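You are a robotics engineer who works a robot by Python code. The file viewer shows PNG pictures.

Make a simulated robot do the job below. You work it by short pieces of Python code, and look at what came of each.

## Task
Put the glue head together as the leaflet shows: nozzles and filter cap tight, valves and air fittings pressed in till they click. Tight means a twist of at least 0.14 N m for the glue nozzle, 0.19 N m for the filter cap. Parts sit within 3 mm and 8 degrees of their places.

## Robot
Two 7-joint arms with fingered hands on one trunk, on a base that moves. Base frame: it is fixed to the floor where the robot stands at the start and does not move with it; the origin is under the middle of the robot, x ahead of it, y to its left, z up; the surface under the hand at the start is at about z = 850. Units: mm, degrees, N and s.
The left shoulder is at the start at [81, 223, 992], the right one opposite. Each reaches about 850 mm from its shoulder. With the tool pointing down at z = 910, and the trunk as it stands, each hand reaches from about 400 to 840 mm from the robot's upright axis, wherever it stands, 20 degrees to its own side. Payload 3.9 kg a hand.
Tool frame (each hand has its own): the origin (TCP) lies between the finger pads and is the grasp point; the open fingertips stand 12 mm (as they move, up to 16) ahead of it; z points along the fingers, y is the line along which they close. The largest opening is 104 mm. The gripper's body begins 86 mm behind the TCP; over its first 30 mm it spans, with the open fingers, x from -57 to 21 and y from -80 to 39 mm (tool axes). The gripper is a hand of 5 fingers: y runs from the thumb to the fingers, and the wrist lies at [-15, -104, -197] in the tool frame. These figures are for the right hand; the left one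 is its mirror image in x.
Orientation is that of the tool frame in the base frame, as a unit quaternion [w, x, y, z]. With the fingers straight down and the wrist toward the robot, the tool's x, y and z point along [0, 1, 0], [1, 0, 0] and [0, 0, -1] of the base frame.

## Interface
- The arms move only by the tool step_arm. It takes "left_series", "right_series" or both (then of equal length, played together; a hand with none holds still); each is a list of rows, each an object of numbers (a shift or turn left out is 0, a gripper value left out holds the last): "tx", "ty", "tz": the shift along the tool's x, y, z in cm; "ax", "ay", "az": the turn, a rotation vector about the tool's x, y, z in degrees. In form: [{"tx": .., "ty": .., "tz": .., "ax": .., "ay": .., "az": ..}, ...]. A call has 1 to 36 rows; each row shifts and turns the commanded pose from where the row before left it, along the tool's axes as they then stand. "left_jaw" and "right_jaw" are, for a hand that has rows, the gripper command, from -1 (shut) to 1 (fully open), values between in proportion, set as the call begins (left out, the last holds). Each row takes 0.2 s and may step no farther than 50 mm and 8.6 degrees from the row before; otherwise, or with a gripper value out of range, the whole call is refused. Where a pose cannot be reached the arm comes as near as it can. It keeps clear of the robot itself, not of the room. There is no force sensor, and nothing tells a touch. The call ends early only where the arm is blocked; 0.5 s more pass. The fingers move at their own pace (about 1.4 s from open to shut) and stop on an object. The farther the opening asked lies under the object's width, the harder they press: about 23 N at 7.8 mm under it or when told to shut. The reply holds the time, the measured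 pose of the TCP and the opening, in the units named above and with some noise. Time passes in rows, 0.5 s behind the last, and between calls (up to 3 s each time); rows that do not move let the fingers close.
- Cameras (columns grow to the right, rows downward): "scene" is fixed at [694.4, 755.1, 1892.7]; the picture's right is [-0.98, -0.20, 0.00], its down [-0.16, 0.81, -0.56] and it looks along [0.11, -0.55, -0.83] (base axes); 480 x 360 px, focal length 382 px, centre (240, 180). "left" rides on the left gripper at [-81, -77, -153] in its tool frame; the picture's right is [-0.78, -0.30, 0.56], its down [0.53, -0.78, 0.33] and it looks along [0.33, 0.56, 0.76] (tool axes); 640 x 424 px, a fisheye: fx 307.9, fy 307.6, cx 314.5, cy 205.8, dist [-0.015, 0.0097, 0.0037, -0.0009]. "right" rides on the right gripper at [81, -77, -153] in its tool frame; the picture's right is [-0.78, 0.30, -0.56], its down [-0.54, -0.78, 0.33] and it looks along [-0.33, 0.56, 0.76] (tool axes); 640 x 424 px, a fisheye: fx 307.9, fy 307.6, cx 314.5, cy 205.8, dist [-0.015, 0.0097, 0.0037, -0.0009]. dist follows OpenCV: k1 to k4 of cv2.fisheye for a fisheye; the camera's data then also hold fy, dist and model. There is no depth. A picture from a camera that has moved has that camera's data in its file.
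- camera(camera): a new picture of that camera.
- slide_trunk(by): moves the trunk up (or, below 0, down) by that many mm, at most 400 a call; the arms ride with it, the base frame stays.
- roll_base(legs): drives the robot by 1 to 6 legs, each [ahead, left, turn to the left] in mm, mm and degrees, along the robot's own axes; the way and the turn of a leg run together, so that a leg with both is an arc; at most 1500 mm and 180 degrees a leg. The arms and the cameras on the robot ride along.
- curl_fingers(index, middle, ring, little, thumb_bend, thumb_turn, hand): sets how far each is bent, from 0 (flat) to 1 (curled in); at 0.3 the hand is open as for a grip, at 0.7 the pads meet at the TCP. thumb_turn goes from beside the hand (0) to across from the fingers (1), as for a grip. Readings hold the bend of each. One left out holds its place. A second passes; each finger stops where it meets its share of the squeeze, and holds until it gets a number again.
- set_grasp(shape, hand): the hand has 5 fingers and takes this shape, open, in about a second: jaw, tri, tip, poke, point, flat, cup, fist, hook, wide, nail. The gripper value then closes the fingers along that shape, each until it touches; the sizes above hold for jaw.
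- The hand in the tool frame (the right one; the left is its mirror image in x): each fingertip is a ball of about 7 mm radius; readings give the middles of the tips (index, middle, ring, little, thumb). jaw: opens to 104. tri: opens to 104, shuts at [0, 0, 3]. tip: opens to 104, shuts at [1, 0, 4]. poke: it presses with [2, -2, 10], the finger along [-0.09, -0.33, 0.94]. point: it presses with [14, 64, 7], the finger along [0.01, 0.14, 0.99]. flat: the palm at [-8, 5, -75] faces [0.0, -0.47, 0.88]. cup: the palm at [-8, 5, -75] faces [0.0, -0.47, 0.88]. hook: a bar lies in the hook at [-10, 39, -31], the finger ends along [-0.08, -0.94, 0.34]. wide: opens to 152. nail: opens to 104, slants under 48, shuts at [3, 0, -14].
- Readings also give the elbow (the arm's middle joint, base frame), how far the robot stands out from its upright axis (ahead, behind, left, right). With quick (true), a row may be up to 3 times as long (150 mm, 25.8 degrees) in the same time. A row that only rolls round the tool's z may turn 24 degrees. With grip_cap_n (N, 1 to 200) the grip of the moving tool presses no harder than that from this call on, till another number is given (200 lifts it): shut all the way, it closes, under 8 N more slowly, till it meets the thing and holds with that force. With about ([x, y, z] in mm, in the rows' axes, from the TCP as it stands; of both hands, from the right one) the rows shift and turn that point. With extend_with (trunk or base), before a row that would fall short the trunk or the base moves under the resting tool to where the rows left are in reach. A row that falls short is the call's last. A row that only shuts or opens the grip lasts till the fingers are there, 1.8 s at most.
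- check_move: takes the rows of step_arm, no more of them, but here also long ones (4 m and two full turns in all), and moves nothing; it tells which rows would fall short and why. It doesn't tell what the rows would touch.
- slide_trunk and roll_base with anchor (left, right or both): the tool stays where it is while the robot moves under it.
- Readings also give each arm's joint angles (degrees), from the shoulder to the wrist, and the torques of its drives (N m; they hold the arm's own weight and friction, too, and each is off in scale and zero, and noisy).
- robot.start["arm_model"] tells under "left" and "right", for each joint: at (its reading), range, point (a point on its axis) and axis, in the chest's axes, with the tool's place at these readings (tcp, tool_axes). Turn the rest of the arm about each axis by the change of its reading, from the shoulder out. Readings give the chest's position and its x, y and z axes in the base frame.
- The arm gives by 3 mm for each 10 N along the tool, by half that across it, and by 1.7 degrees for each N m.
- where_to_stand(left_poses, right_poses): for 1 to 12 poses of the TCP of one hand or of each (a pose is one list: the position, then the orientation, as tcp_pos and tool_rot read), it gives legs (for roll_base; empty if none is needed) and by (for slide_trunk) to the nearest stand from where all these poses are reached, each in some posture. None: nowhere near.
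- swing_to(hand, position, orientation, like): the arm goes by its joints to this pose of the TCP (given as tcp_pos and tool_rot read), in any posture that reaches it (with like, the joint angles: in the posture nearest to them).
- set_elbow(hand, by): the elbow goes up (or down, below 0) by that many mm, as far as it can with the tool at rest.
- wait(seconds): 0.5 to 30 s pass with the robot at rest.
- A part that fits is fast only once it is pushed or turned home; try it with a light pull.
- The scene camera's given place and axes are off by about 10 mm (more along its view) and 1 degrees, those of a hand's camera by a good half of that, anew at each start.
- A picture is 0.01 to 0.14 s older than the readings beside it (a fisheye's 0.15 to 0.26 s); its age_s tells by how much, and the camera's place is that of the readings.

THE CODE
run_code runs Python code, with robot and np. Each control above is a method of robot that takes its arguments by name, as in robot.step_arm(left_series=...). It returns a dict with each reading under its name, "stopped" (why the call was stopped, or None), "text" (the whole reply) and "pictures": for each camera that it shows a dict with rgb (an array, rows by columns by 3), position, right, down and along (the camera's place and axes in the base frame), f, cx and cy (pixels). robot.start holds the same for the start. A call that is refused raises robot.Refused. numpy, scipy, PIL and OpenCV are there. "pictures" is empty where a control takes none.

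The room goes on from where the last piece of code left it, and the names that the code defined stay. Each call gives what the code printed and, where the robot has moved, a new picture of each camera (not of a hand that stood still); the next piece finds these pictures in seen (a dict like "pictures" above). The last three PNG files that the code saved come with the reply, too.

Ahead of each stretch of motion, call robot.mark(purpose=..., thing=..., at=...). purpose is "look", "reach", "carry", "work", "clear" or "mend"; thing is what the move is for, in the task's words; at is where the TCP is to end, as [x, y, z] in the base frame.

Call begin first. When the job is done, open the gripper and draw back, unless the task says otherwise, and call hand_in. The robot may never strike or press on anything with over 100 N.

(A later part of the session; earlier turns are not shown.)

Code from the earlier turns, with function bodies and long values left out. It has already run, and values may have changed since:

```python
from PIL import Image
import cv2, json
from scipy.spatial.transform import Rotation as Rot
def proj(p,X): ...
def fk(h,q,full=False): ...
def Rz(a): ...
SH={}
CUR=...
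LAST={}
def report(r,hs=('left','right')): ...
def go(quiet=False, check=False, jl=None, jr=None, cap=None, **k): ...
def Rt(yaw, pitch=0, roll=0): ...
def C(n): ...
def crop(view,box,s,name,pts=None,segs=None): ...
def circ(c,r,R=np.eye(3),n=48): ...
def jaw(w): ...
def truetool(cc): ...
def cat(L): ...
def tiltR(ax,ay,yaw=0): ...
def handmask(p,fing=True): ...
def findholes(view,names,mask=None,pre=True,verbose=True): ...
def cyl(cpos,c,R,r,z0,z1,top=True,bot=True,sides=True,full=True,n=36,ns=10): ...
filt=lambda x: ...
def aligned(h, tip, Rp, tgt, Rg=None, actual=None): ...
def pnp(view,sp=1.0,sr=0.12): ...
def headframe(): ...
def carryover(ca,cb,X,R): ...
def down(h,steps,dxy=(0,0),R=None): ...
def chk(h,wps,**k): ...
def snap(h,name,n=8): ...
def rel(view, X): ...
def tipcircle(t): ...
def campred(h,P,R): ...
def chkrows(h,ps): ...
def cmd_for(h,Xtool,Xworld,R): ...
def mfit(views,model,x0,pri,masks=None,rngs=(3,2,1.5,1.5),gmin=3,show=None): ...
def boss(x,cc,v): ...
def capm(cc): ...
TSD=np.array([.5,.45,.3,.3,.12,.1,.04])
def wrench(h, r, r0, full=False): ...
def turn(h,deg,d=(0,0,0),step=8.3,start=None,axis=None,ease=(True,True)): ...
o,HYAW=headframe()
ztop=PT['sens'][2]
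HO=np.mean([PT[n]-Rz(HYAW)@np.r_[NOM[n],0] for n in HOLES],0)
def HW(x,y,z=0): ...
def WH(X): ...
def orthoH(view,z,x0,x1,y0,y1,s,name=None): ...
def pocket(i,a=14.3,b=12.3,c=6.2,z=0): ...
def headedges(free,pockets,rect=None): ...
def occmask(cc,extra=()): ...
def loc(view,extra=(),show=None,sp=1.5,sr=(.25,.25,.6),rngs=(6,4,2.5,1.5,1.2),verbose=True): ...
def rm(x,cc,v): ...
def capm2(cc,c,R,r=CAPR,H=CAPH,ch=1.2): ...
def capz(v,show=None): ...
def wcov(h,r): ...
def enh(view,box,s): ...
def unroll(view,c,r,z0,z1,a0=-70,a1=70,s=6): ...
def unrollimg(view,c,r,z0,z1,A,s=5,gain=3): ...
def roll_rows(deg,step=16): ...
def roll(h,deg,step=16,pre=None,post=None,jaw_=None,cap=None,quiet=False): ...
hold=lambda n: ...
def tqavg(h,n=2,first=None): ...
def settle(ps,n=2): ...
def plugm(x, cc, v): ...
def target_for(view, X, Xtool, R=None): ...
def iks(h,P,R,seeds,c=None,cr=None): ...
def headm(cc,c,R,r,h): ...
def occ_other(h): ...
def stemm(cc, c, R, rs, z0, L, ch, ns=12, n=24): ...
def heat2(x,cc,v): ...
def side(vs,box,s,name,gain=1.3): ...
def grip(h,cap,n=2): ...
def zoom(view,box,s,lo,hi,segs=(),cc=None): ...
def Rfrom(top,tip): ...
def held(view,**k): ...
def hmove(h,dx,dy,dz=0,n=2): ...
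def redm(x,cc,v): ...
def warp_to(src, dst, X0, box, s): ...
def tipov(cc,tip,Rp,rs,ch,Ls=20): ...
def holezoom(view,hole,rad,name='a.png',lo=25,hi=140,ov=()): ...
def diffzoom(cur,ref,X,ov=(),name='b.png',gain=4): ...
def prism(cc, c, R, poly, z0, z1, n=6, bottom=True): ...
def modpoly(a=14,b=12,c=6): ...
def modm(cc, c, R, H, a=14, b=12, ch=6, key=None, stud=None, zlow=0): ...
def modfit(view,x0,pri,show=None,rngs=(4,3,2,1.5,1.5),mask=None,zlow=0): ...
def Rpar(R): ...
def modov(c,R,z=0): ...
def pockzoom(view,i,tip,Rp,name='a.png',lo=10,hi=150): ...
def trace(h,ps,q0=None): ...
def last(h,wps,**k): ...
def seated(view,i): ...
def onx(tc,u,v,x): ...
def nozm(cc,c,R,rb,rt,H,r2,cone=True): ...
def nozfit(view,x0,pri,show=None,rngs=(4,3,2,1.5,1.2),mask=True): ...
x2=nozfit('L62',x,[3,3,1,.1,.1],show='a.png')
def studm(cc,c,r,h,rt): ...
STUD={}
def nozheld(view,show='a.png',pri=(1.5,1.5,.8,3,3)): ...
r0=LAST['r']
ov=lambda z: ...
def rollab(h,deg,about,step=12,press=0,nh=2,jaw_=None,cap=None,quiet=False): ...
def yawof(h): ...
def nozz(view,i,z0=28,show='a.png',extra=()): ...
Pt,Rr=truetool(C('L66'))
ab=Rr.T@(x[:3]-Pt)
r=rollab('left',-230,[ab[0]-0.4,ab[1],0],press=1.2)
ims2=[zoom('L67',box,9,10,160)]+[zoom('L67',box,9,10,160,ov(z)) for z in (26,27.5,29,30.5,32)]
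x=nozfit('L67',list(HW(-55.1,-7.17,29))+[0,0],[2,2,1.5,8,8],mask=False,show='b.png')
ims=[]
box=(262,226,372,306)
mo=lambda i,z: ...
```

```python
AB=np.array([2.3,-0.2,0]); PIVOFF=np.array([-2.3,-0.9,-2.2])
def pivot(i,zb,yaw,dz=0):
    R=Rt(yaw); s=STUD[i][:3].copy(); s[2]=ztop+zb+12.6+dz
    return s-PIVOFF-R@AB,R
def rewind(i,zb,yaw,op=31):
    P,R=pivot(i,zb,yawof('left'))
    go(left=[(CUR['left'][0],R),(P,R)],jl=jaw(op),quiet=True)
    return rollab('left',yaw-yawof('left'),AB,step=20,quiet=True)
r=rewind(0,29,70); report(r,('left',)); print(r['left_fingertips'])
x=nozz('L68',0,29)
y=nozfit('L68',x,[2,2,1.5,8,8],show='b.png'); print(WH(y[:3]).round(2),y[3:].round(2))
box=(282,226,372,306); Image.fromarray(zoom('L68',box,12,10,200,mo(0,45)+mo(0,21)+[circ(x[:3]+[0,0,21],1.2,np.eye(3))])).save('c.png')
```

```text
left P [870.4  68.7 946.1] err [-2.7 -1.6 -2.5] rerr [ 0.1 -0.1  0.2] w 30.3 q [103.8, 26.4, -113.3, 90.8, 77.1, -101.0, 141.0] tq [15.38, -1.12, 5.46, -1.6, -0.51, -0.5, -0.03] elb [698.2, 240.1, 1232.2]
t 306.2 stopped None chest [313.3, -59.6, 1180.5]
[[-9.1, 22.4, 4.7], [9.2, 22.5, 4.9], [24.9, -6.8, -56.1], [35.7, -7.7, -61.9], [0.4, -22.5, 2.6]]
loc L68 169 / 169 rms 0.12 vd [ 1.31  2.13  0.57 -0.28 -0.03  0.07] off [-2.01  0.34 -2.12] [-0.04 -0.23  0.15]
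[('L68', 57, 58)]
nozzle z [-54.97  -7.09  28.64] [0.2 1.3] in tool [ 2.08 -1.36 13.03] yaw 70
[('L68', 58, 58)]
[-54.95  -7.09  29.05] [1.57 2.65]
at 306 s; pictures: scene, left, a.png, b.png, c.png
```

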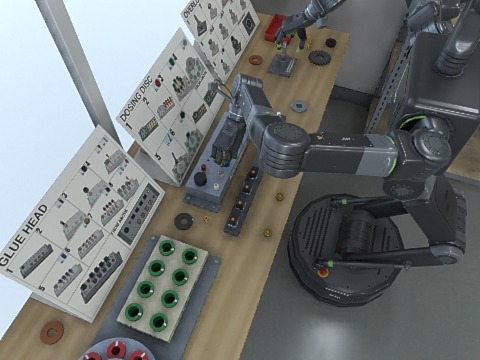

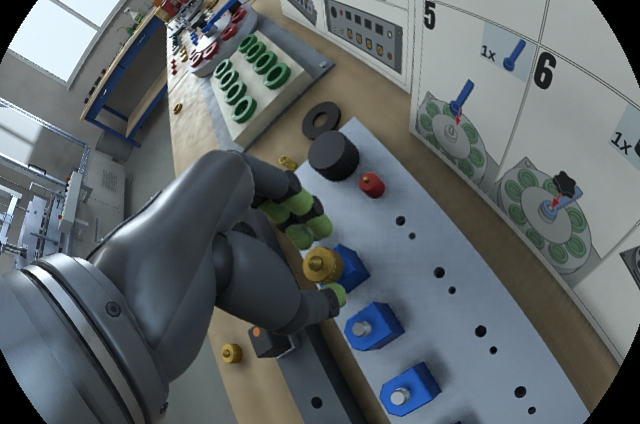

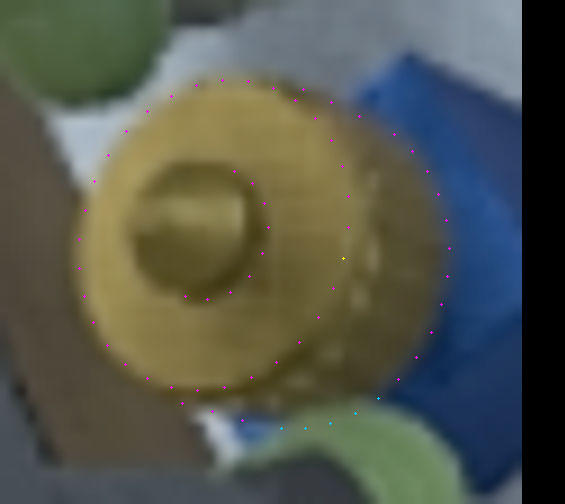

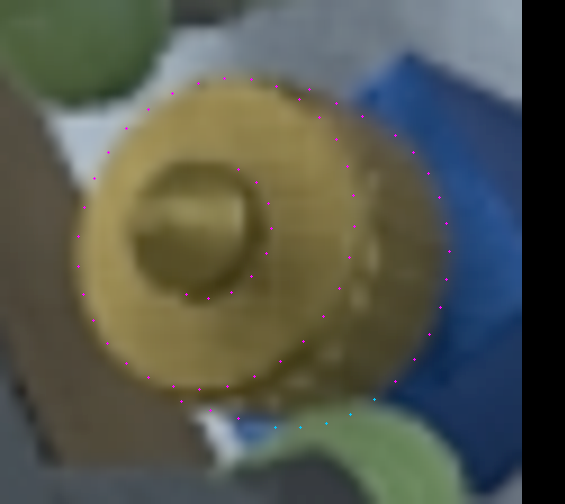

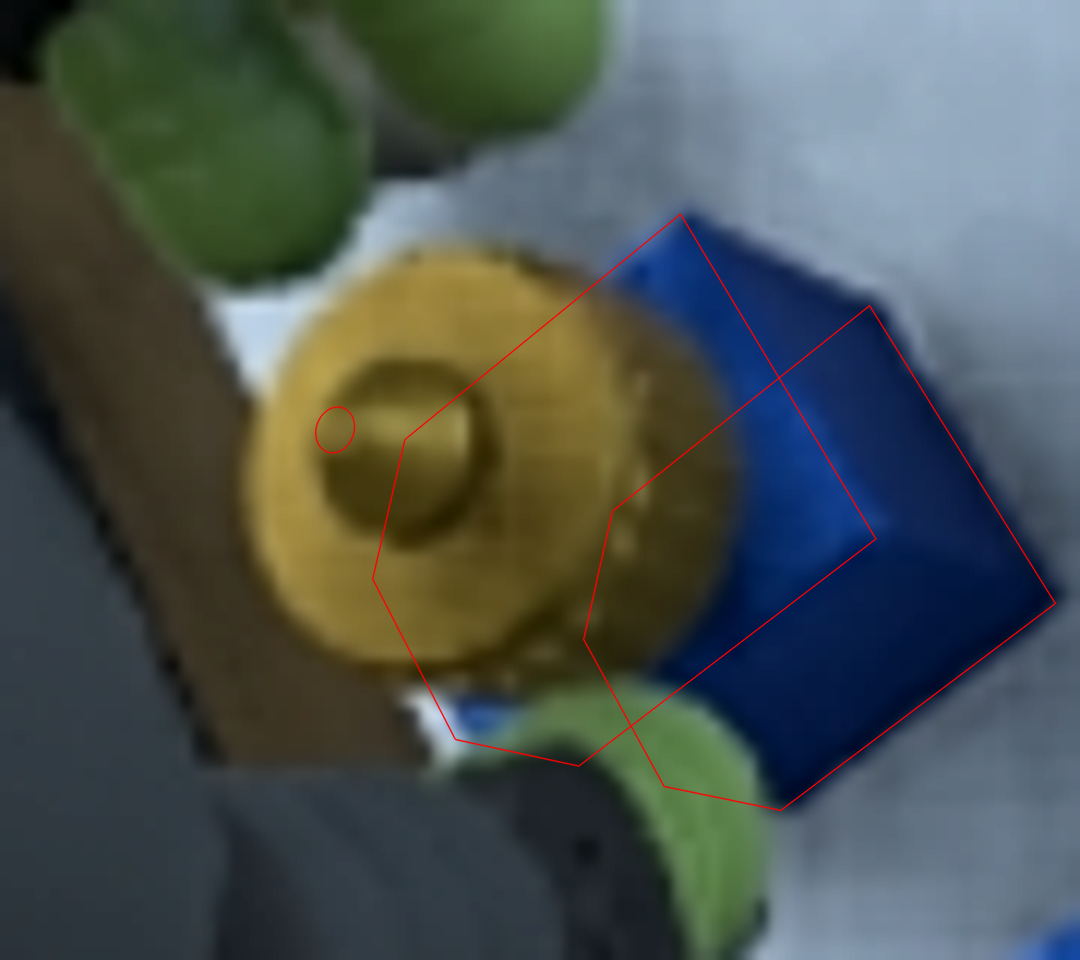

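```python
def stroke(deg,cap=14,press=0.8,step=12):
    go(left=down('left',[0]),jl=-1,cap=cap,quiet=True)
    r=rollab('left',deg,AB,step=step,press=press,nh=1,quiet=True); t=r['left_fingertips']
    print('yaw',round(yawof('left')),'P',r['left_tcp_pos'],'tips',t[0],t[1],t[4],'w',r['left_width'],'tq',r['left_joint torques']); return r
r=stroke(-225); snap('left','L69',2); loc('L69')
crop('L69',(262,216,382,316),8,'b.png',segs=mo(0,45)+mo(0,21))
r=rewind(0,28,70)
x=nozz('L70',0,28)
```

```text
yaw -155 P [867.0, 72.4, 945.1] tips [-8.4, 11.0, 2.6] [8.7, 15.1, 3.9] [1.1, -15.3, 3.4] w 13.9 tq [17.33, -0.49, 5.66, -1.17, 0.71, -0.49, -0.01]
loc L69 107 / 107 rms 0.14 vd [ 0.37 -0.64  0.74  0.18  0.06  0.14] off [-2.79 -0.97 -2.39] [ 0.39 -0.    0.07]
loc L70 169 / 169 rms 0.13 vd [ 1.77  1.8   0.04 -0.03 -0.06  0.01] off [-2.01 -0.47 -2.22] [ 0.27 -0.3  -0.13]
[('L70', 60, 60)]
nozzle z [-54.96  -7.07  27.79] [0.2 0.7] in tool [ 2.35 -0.65 12.77] yaw 70
at 317 s; pictures: scene, b.png, a.png
```

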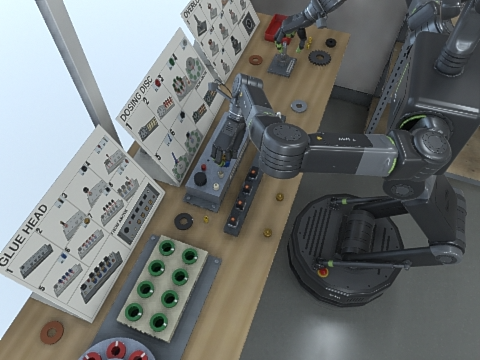

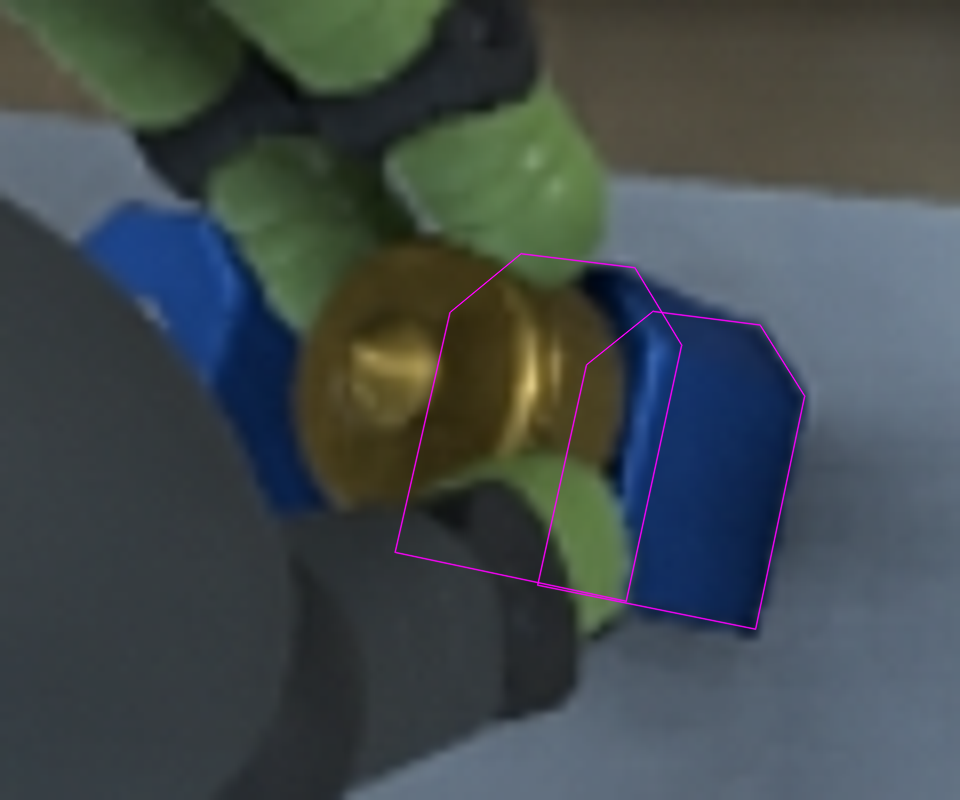

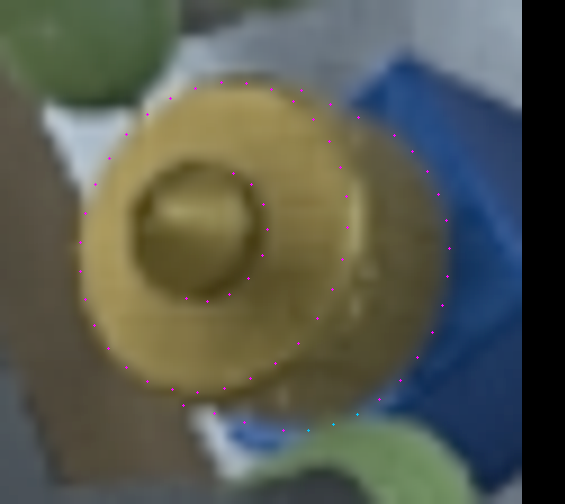

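```python
r=stroke(-225); r=rewind(0,27,70); x=nozz('L71',0,27,show=None)
r=stroke(-225); r=rewind(0,26,70); x=nozz('L72',0,26)
```

```text
yaw -155 P [866.5, 72.2, 943.1] tips [-8.9, 9.1, 4.3] [8.7, 15.9, 3.6] [0.7, -16.2, 2.3] w 15.2 tq [17.72, 0.06, 5.48, -0.33, 0.84, -0.04, -0.01]
loc L71 169 / 169 rms 0.14 vd [ 0.96  0.47 -0.36 -0.17  0.01  0.05] off [-2.38 -0.06 -1.76] [ 0.06 -0.35 -0.19]
[('L71', 58, 59)]
nozzle z [-54.97  -7.07  26.53] [-0.2  1. ] in tool [ 1.9  -0.89 13.5 ] yaw 70
yaw -155 P [867.1, 72.0, 944.5] tips [-9.7, 11.8, 2.4] [9.0, 14.9, 3.9] [-0.1, -14.9, 3.6] w 16.4 tq [18.06, -0.08, 5.14, -0.46, 0.7, -0.5, 0.02]
loc L72 169 / 169 rms 0.13 vd [ 0.49  0.35  0.36 -0.32  0.17 -0.09] off [-1.51 -0.41 -1.95] [-0.03  0.   -0.07]
[('L72', 58, 58)]
nozzle z [-54.93  -7.05  25.62] [0.1 0.7] in tool [ 2.72 -0.77 13.23] yaw 70
at 340 s; pictures: scene, a.png
```

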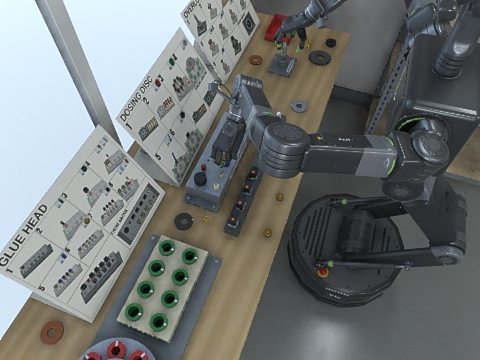

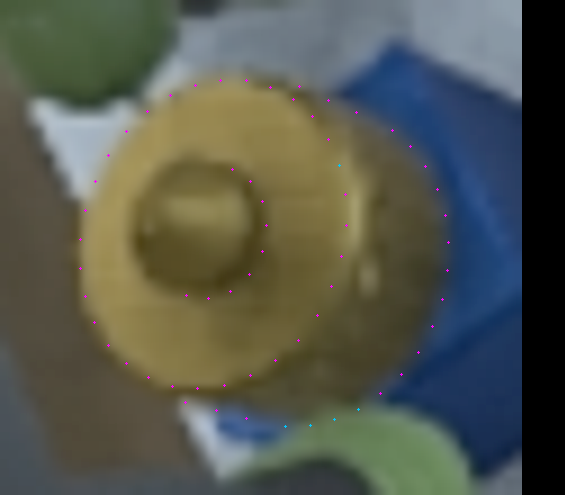

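```python
def show_(r):
    t=r['left_fingertips']; R=Rot.from_quat(np.roll(r['left_tool_rot'],-1)).as_matrix(); ye=np.degrees(np.arctan2(R[1,1],R[0,1]))-yawof('left')
    print('yaw',round(yawof('left')),'lag',round((ye+180)%360-180,2),'P',r['left_tcp_pos'],'tips',t[0],t[1],t[4],'tq',r['left_joint torques'])
def seg_(deg,press=0,step=12,cap=None):
    r=rollab('left',deg,AB,step=step,press=press,nh=1,quiet=True,cap=cap); show_(r); return r
go(left=down('left',[0]),jl=-1,cap=14,quiet=True)
r=seg_(-108,0.8)
for k in range(3):
    if abs(r['left_joint torques'][6])>0.13 or abs(r['left_fingertips'][4][0])>3.5: break
    r=seg_(-39)
```

```text
yaw -38 lag -0.05 P [868.3, 68.5, 941.4] tips [-9.2, 12.2, 4.6] [9.3, 15.8, 2.5] [-1.7, -15.9, 2.2] tq [12.75, -2.79, 7.39, -1.73, -0.38, 0.62, 0.06]
yaw -77 lag 0.08 P [866.3, 69.0, 942.4] tips [-9.2, 12.2, 4.6] [8.8, 14.4, 3.7] [-0.7, -15.9, 1.7] tq [14.58, -1.18, 6.89, -1.19, 0.16, 0.54, -0.01]
yaw -116 lag 0.1 P [868.0, 71.4, 941.6] tips [-8.4, 12.1, 4.4] [10.3, 15.8, 4.4] [-1.9, -15.9, 1.9] tq [16.5, -1.26, 7.2, -0.81, 0.87, -0.07, 0.0]
yaw -155 lag 0.42 P [866.4, 74.3, 943.6] tips [-8.0, 7.5, 2.4] [9.0, 14.9, 3.9] [-0.5, -15.5, 2.6] tq [18.62, -2.02, 6.19, -0.6, 1.11, -0.01, -0.24]
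at 349 s; pictures: scene, left
```

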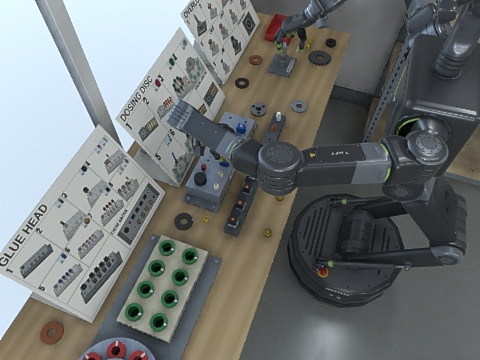

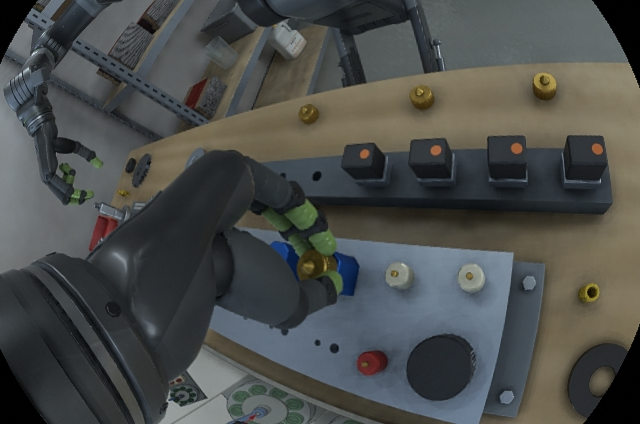

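```python
base=dict(r); base['left_joint torques']=np.mean([[17.33,-0.49,5.66,-1.17,0.71,-0.49,-0.01],[17.72,0.06,5.48,-0.33,0.84,-0.04,-0.01],[18.06,-0.08,5.14,-0.46,0.7,-0.5,0.02]],0)
print(wrench('left',r,base))
r=rollab('left',-9,AB,step=4,nh=1,quiet=True,cap=20,jaw_=-1); show_(r)
ra=tqavg('left',2,r); print(ra['left_joint torques'].round(2),wrench('left',ra,base))
snap('left','L73',3); loc('L73'); crop('L73',(262,216,382,316),8,'b.png',segs=mo(0,46)+mo(0,21))
cR_=np.array(r['chest axes']).T; p,Rm,pts,axs=fk('left',r['left_joint angles'],True); print('j7 axis in tool',(Rm.T@axs[6]).round(2),'point',(Rm.T@(pts[6]-p)).round())
```

```text
[-1.79  2.76 -0.98 -0.07 -0.11  0.24]
yaw -164 lag 0.1 P [867.9, 73.6, 942.6] tips [-7.2, 7.7, 1.7] [9.0, 14.9, 3.9] [-3.3, -12.9, 2.2] tq [19.38, -2.92, 6.85, -0.13, 1.56, 0.14, -0.25]
[19.   -3.01  6.66 -0.05  1.61  0.19 -0.27] [-1.1   5.01 -1.57 -0.07 -0.07  0.19]
loc L73 151 / 151 rms 0.15 vd [-0.12  1.11 -0.6  -0.12  0.06 -0.02] off [-2.71  1.54 -2.66] [0.32 0.44 0.23]
j7 axis in tool [ 0.  -0.6 -0.8] point [  15.  -71. -153.]
at 351 s; pictures: scene, left, b.png
```

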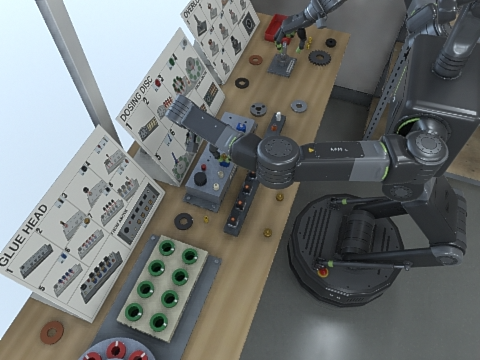

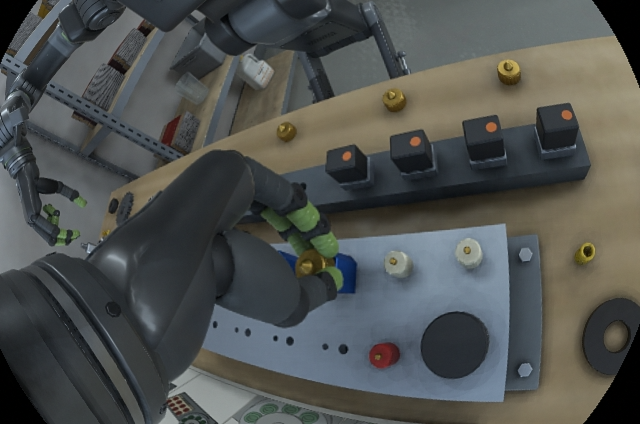

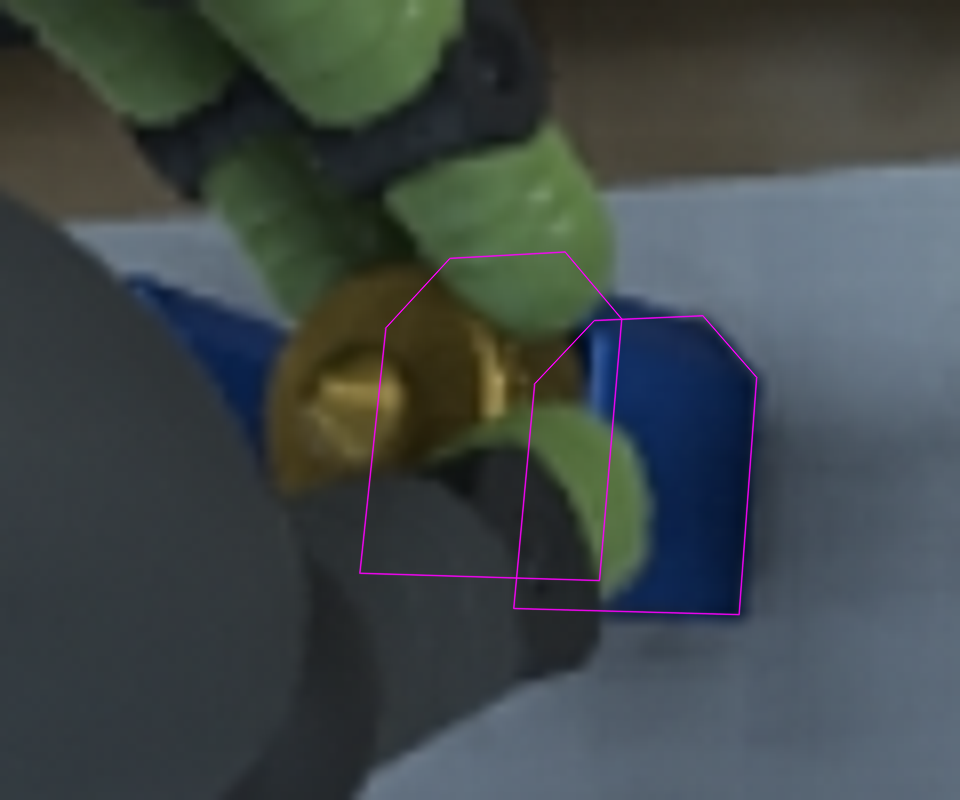

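```python
print(TSD)
def tqcam(h,n=6):
    rs=[robot.camera(camera='scene') for i in range(n)]
    if h+'_joint torques' not in rs[0]: return None
    r=dict(rs[-1]); T=np.array([q[h+'_joint torques'] for q in rs]); r[h+'_joint torques']=T.mean(0); r['sd']=T.std(0); return r
ra2=tqcam('left',16)
if ra2 is None: print('no readings with camera'); ra2=tqavg('left',4,ra)
else: print(ra2['time'],ra2['left_joint torques'].round(2),ra2['sd'].round(2))
```

```text
[0.5  0.45 0.3  0.3  0.12 0.1  0.04]
no readings with camera
at 353 s; pictures: scene
```

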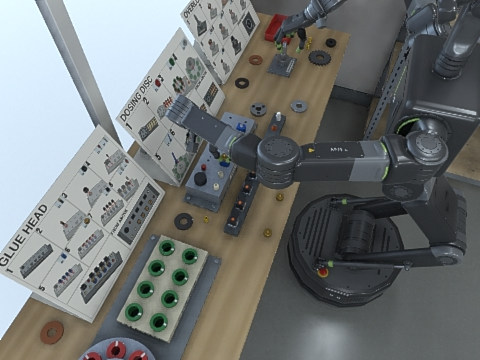

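```python
print(ra2['left_joint torques'].round(2), ra2['left_fingertips'])
r=go(left=down('left',[0,0,0]),jl=jaw(31),quiet=True)
rb=tqavg('left',4,r); print(rb['left_joint torques'].round(2)); print(wrench('left',ra2,rb))
def wfull(h,r,r0,n=5):
    cR_=np.array(r['chest axes']).T; p,Rm,pts,axs=fk(h,r[h+'_joint angles'],True)
    J=np.array([np.r_[cR_@np.cross(axs[i],p-pts[i])/1000,cR_@axs[i]] for i in range(7)])
    dt=np.array(r[h+'_joint torques'])-np.array(r0[h+'_joint torques']); sd=TSD*np.sqrt(2/n)
    pr=np.array([30,30,30,.1,.1,1]); A=np.vstack([-J/sd[:,None],np.diag(1/pr)]); b=np.r_[dt/sd,np.zeros(6)]
    w=np.linalg.lstsq(A,b,rcond=None)[0]; print('wrench',w.round(2),'+-',np.sqrt(np.diag(np.linalg.inv(A.T@A))).round(2),'res',(A@w-b).round(1)); return w
wfull('left',ra2,rb,6)
x=nozz('L74',0,25); crop('L74',(262,216,382,316),8,'b.png',segs=mo(0,46)+mo(0,21))
```

```text
[18.89 -3.23  6.8   0.    1.75  0.22 -0.28] [[-8.1, 8.5, 1.8], [9.0, 16.4, 4.0], [25.0, -5.4, -66.3], [36.8, -5.3, -70.1], [-1.5, -14.1, 2.3]]
[17.48  0.04  4.87 -0.76  0.57 -0.45 -0.  ]
[-0.98  6.27 -2.26 -0.01 -0.08  0.13]
wrench [-0.8   6.25 -2.29 -0.01 -0.04  0.13] +- [0.54 0.34 0.41 0.07 0.1  0.05] res [ 0.2  0.9  0.1  1.1 -0.1  0.3  0.  -0.   0.2 -0.1 -0.1 -0.4  0.1]
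loc L74 158 / 158 rms 0.16 vd [0.85 0.44 0.11 0.04 0.09 0.04] off [-2.57 -1.85 -1.6 ] [ 0.35  0.35 -0.04]
[('L74', 56, 56)]
nozzle z [-55.01  -7.17  24.67] [0.6 0.7] in tool [ 1.6  -0.87 13.72] yaw -164
at 357 s; pictures: scene, left, a.png, b.png
```

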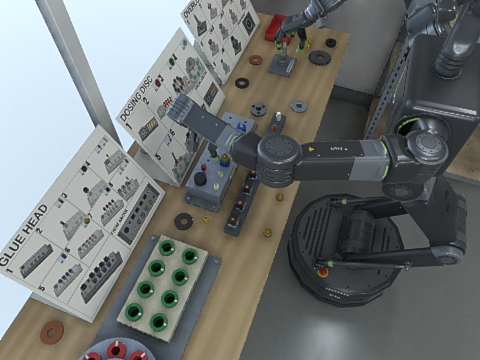

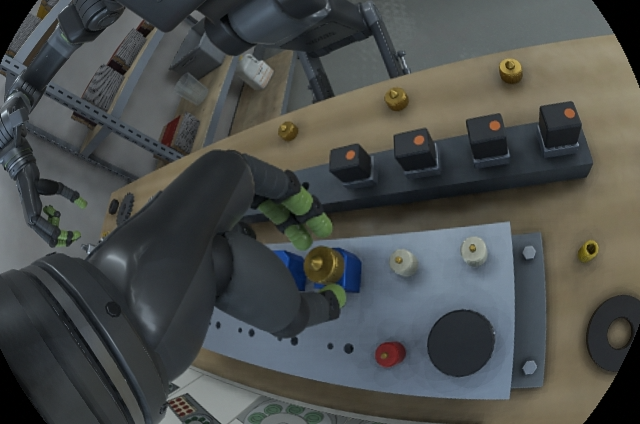

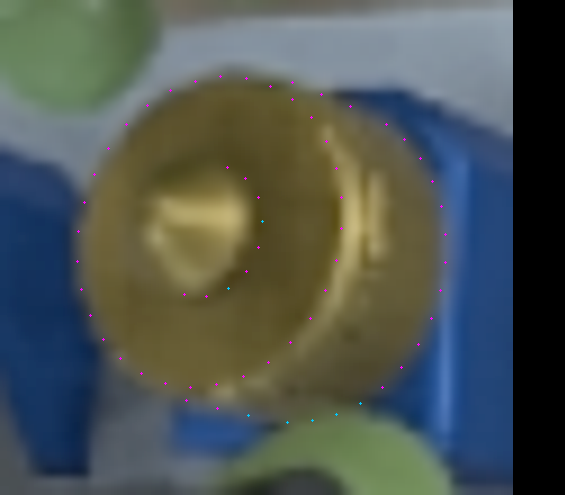

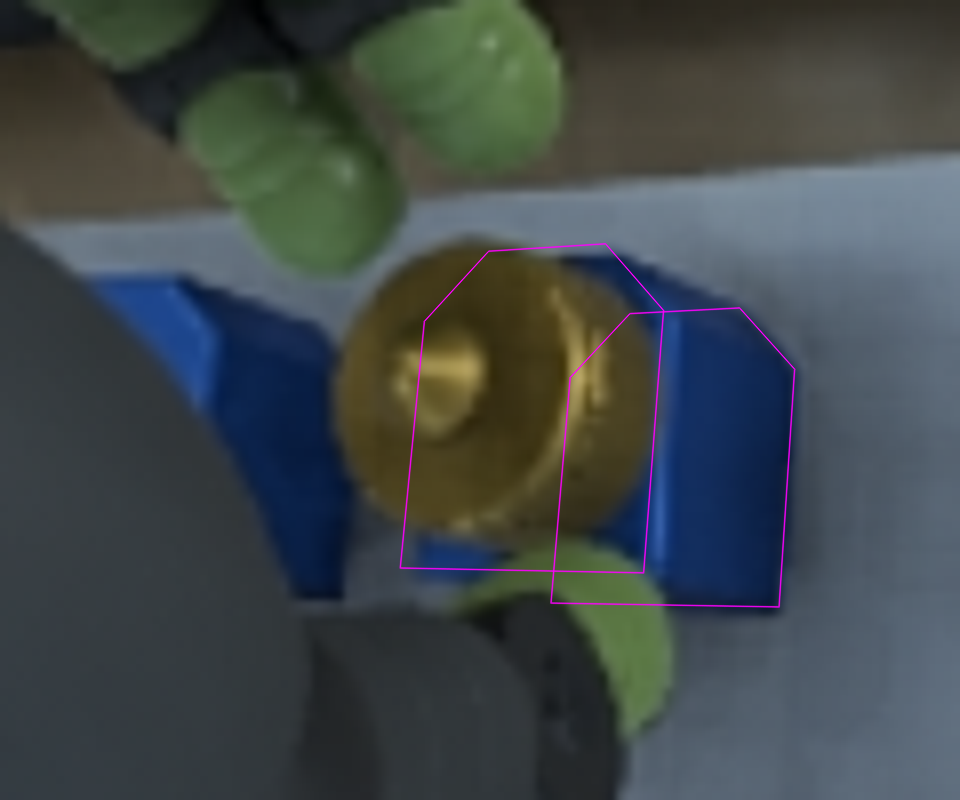

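```python
for yw,t in zip((35,0,-30,-60,-90,-120),last('left',[(CUR['left'][0],Rt(-120)),(CUR['left'][0],Rt(-90)),(CUR['left'][0],Rt(-60)),(CUR['left'][0],Rt(-30)),(CUR['left'][0],Rt(0)),(CUR['left'][0],Rt(35))])[::-1]):
    q=dict(rb); q['left_joint angles']=t[0]; print(yw,t[0],end=' '); wfull('left',q,q,4)
```

```text
35 [110, 36, -119, 106, 65, -84, 117] wrench [0. 0. 0. 0. 0. 0.] +- [0.55 0.46 0.57 0.09 0.09 0.06] res [0. 0. 0. 0. 0. 0. 0. 0. 0. 0. 0. 0. 0.]
0 [113, 47, -122, 112, 57, -60, 84] wrench [0. 0. 0. 0. 0. 0.] +- [0.63 0.5  0.64 0.09 0.09 0.06] res [0. 0. 0. 0. 0. 0. 0. 0. 0. 0. 0. 0. 0.]
-30 [114, 53, -124, 108, 71, -40, 44] wrench [0. 0. 0. 0. 0. 0.] +- [0.66 0.55 0.68 0.09 0.09 0.06] res [0. 0. 0. 0. 0. 0. 0. 0. 0. 0. 0. 0. 0.]
-60 [106, 55, -114, 98, 106, -40, -16] wrench [0. 0. 0. 0. 0. 0.] +- [0.57 0.51 0.58 0.09 0.09 0.07] res [0. 0. 0. 0. 0. 0. 0. 0. 0. 0. 0. 0. 0.]
-90 [97, 51, -103, 84, 125, -58, -58] wrench [0. 0. 0. 0. 0. 0.] +- [0.52 0.45 0.51 0.09 0.09 0.06] res [0. 0. 0. 0. 0. 0. 0. 0. 0. 0. 0. 0. 0.]
-120 [94, 41, -99, 68, 131, -80, -88] wrench [0. 0. 0. 0. 0. 0.] +- [0.53 0.41 0.48 0.08 0.1  0.06] res [0. 0. 0. 0. 0. 0. 0. 0. 0. 0. 0. 0. 0.]
at 357 s; pictures: none, as the robot has not moved
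```

```python
AB=np.array([-0.8,-0.4,0])
P,R=pivot(0,24.3,yawof('left'))
go(left=[(P,R)],quiet=True)
r=rollab('left',60-yawof('left'),AB,step=20,quiet=True)
x=nozz('L75',0,24.5,show=None)
r=grip('left',23,1); show_(r)
r=rollab('left',-24,AB,step=6,nh=1,quiet=True); show_(r)
ra=tqavg('left',3,r); print(ra['left_joint torques'].round(2))
snap('left','L76',3); loc('L76'); crop('L76',(262,216,382,316),8,'b.png',segs=mo(0,45)+mo(0,21))
```

```text
loc L75 177 / 177 rms 0.13 vd [-0.48  1.15  0.67 -0.12  0.08 -0.34] off [-2.99 -1.25 -2.63] [ 0.2  -0.01 -0.1 ]
[('L75', 59, 60)]
nozzle z [-54.99  -7.12  25.23] [-0.2 -0.1] in tool [-1.32  0.3  11.24] yaw 60
tips [-9.4, 14.0, 3.5] [7.1, 13.5, 4.5] [-0.4, -15.0, 2.6] w 12.4 (array([-1.55,  0.54]), 15.58, 3.53)
yaw 60 lag 0.34 P [867.3, 69.6, 941.6] tips [-9.4, 14.0, 3.5] [7.1, 13.5, 4.5] [-0.4, -15.0, 2.6] tq [16.0, -1.69, 6.4, -1.57, -0.66, -0.24, 0.03]
yaw 36 lag 0.41 P [866.5, 73.2, 941.6] tips [-8.0, 16.5, 4.3] [7.7, 10.5, 3.0] [-0.4, -15.0, 2.6] tq [14.86, -2.24, 7.48, -1.05, -1.33, 1.07, 0.08]
[15.03 -2.43  7.47 -1.22 -1.2   0.91  0.08]
loc L76 211 / 212 rms 0.17 vd [ 0.33  0.64 -0.06 -0.03 -0.04 -0.13] off [-3.66  1.14 -2.66] [ 0.39 -0.12  0.41]
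at 366 s; pictures: scene, left, b.png
```

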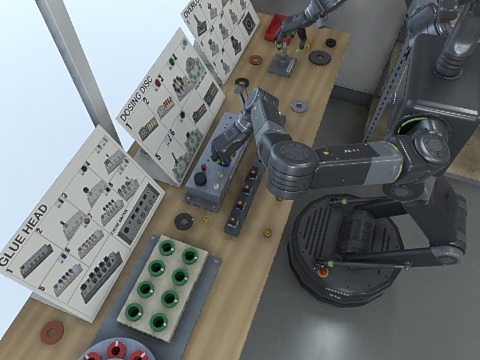

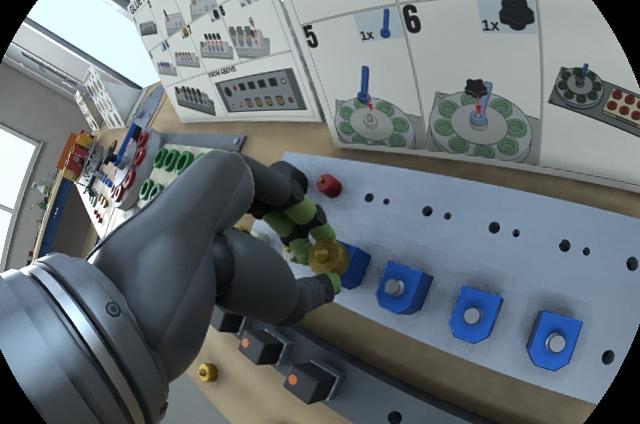

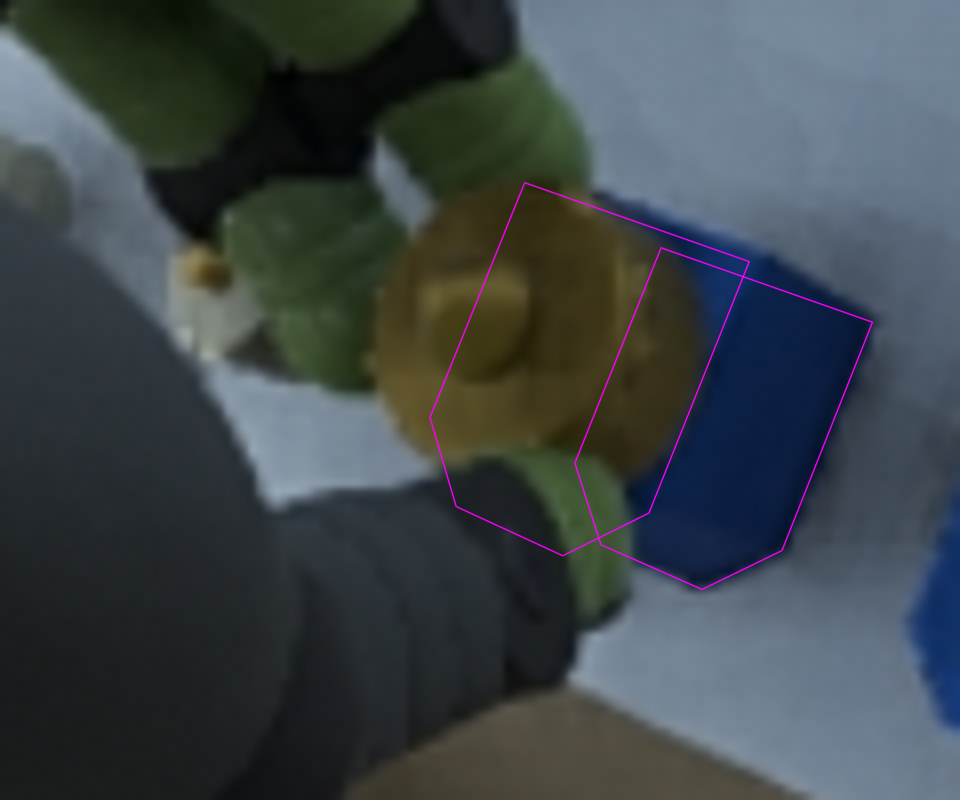

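```python
ims=[]
for v in ['L67','L69','L74']:
    u,w=proj(C(v),HW(-55,4.9,24)).round().astype(int)
    ims.append(zoom(v,(u-16,w-20,u+12,w+20),20,0,150))
Image.fromarray(np.hstack(ims)).save('a.png')
ims=[]
for v in ['L68','L70','L71','L72','L75']:
    ims.append(orthoH(v) if False else None)
def rect(v,z,c0=(-55,-7),half=22,s=14):
    g=np.arange(-half,half,1/s); X,Y=np.meshgrid(-g,-g,indexing='ij'); Pw=HO+np.stack([X+c0[0],Y+c0[1],0*X+z],-1).reshape(-1,3)@Rz(HYAW).T
    uv=proj(C(v),Pw).reshape(len(g),len(g),2).astype(np.float32); im=cv2.remap(SH[v]['rgb'],uv[...,0],uv[...,1],cv2.INTER_CUBIC)
    im=np.clip(im.astype(float)*1.6,0,255).astype(np.uint8); cv2.circle(im,(half*s,half*s),12*s,(255,0,0),1,cv2.LINE_AA); cv2.rectangle(im,((half-12)*s,(half-14)*s),((half+12)*s,(half+14)*s),(255,0,0),1); return im
Image.fromarray(np.vstack([np.hstack([rect(v,24) for v in vs]) for vs in (['L68','L70','L71'],['L72','L75','L74'])])).save('b.png')
```

```text
at 366 s; pictures: a.png, b.png
```

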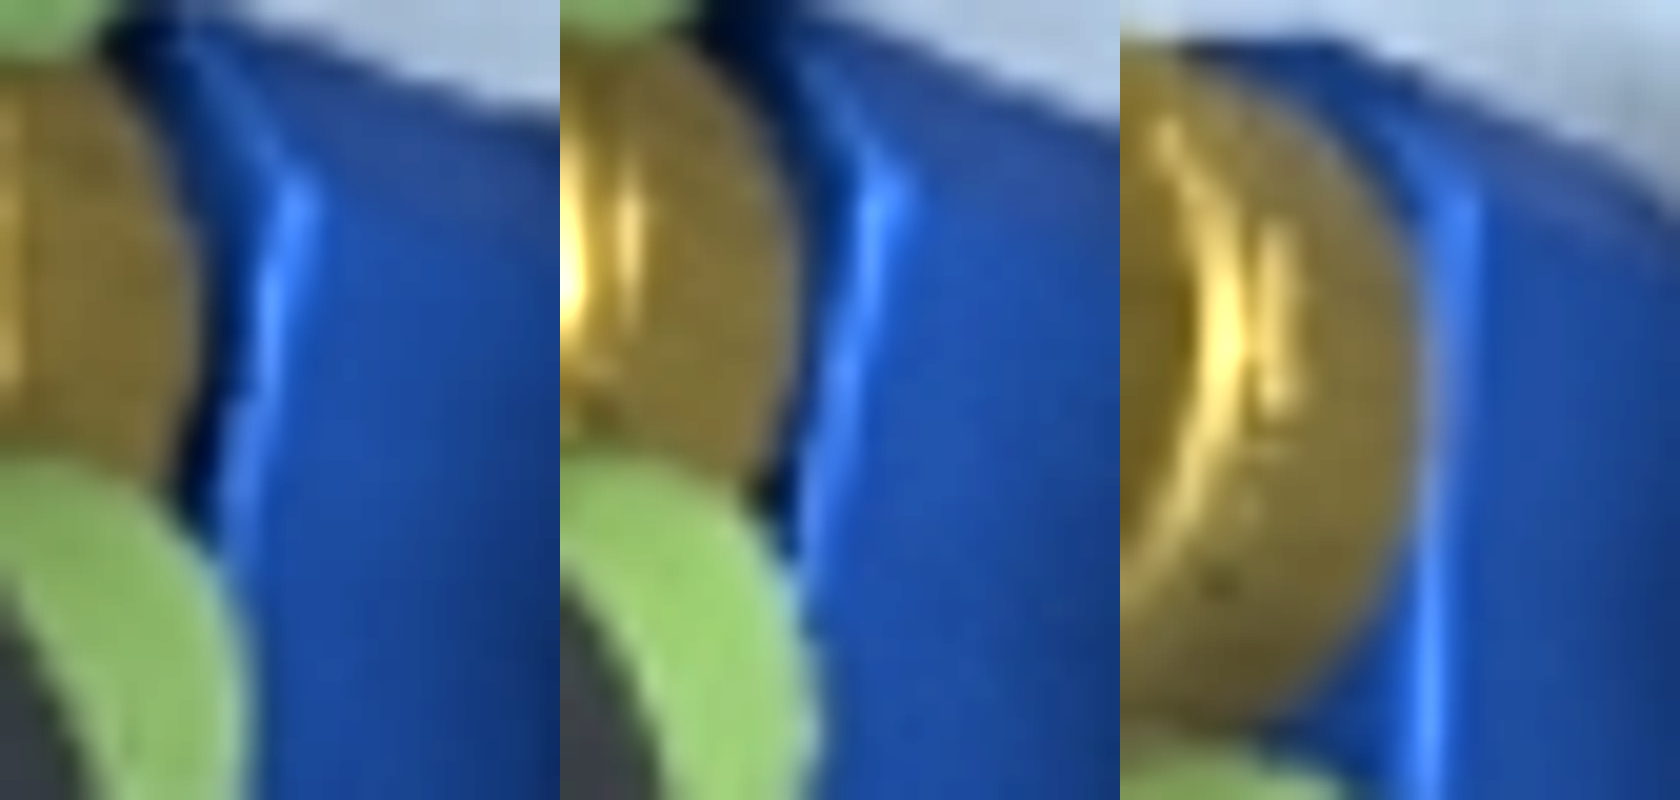

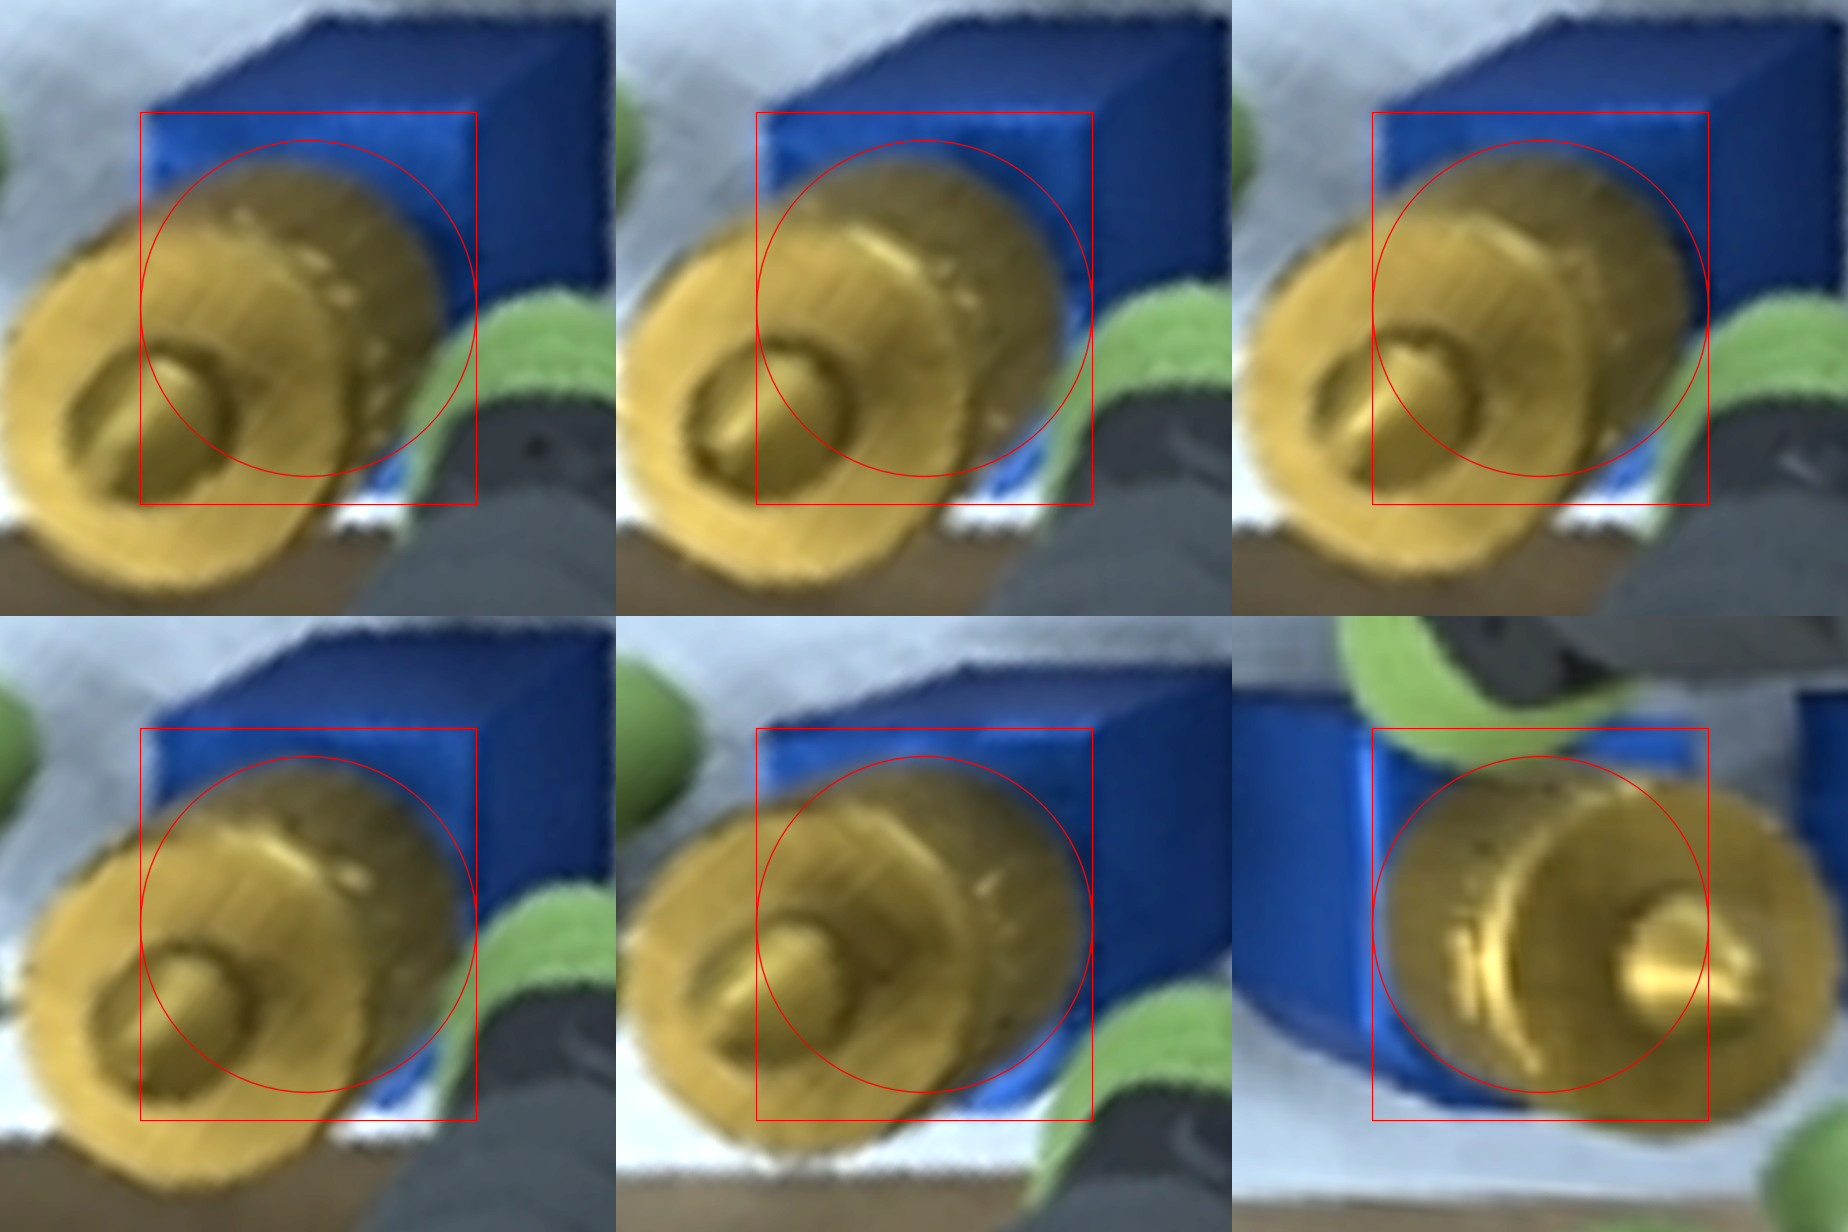

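```python
r=go(left=down('left',[0,0,0]),jl=jaw(28),quiet=True)
rb=tqavg('left',2,r); wfull('left',ra,rb,3.5)
AB=np.array([0.8,-0.4,0]); PIVOFF=np.array([-2.6,-0.9,-2.3])
P,R=pivot(0,24.6,yawof('left'))
go(left=[(P,R),(P,R)],jl=-1,cap=14,quiet=True); r=go(left=down('left',[0]),quiet=True); show_(r)
for k in range(3):
    r=seg_(-48)
    if r['left_joint torques'][6]<-0.12 or abs(r['left_fingertips'][4][0])>3.5 or abs(r['left_fingertips'][0][1]-r['left_fingertips'][1][1])>5.5: break
snap('left','L77',3); loc('L77'); Image.fromarray(rect('L77',24)).save('b.png')
```

```text
wrench [-3.    4.66  0.66  0.   -0.    0.17] +- [0.58 0.48 0.61 0.09 0.09 0.06] res [ 0.1 -0.1 -0.1  0.  -0.  -0.   0.  -0.1  0.2  0.   0.  -0.   0.2]
yaw 36 lag -0.26 P [869.7, 67.8, 940.7] tips [-9.0, 13.0, 3.7] [9.3, 14.8, 3.8] [0.0, -16.9, 3.6] tq [14.25, -1.22, 5.99, -1.16, -0.7, -0.41, 0.02]
yaw -12 lag -0.09 P [868.2, 67.5, 940.9] tips [-8.8, 11.2, 3.6] [8.7, 13.6, 3.4] [-6.0, -14.6, 1.9] tq [13.92, -0.29, 7.32, -1.89, -1.06, -0.11, -0.24]
loc L77 220 / 220 rms 0.18 vd [ 1.12  0.3   0.48 -0.05  0.13  0.13] off [-2.1  -1.92 -3.04] [0.14 0.02 0.01]
at 372 s; pictures: scene, left, b.png
```

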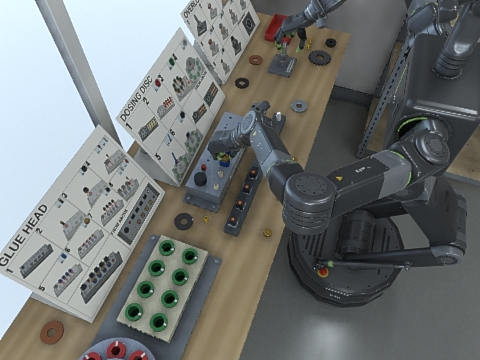

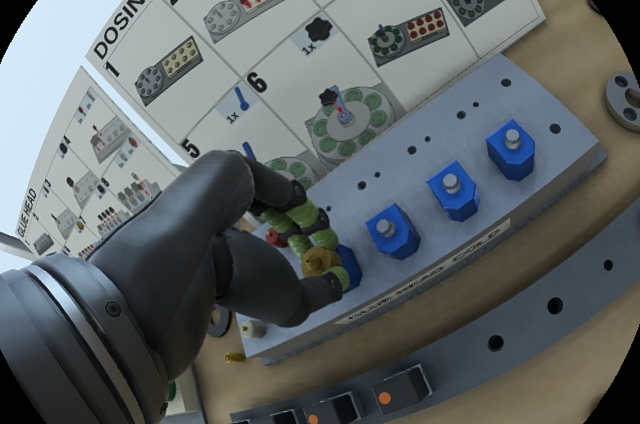

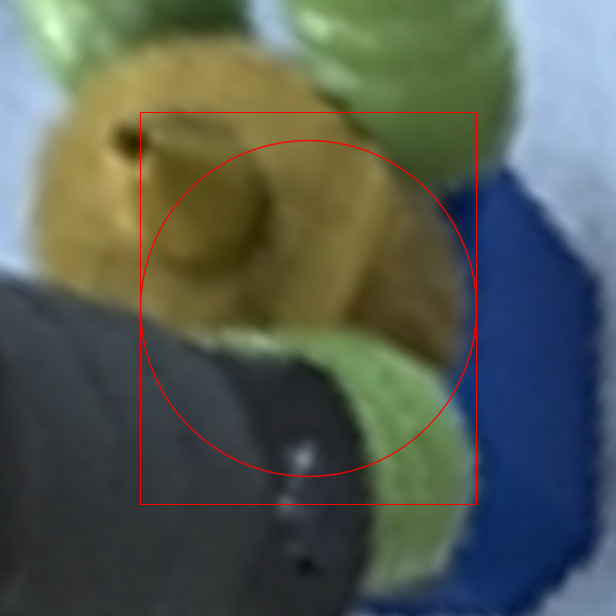

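```python
ra=tqavg('left',4,r); print(ra['left_joint torques'].round(2),ra['left_fingertips'])
r=go(left=down('left',[0,0,0]),jl=jaw(30),quiet=True)
rb=tqavg('left',3,r); print(rb['left_joint torques'].round(2)); wfull('left',ra,rb,4.5)
x=nozz('L78',0,24.5,show=None); Image.fromarray(np.hstack([rect('L78',24),rect('L74',24),rect('L75',24)])).save('b.png')
```

```text
[14.21 -0.69  7.14 -1.91 -1.11 -0.12 -0.24] [[-8.5, 11.7, 3.5], [8.7, 13.6, 3.4], [24.6, -3.3, -66.6], [36.7, -6.2, -71.3], [-6.0, -14.6, 1.9]]
[12.89 -2.11  6.65 -1.04 -0.6   0.26  0.02]
wrench [-0.52 -3.28 -2.97  0.05  0.01  0.25] +- [0.6  0.5  0.62 0.09 0.09 0.06] res [ 0.4 -1.  -0.2 -0.2  0.1 -0.3 -0.  -0.  -0.1 -0.1  0.5  0.1  0.2]
loc L78 216 / 219 rms 0.15 vd [0.4  0.33 0.7  0.01 0.09 0.02] off [-1.92 -0.91 -2.12] [ 0.1   0.05 -0.17]
[('L78', 57, 59)]
nozzle z [-54.98  -7.33  24.67] [ 1.4 -0.2] in tool [ 0.5  -0.93 12.71] yaw -12
at 377 s; pictures: scene, left, b.png
```

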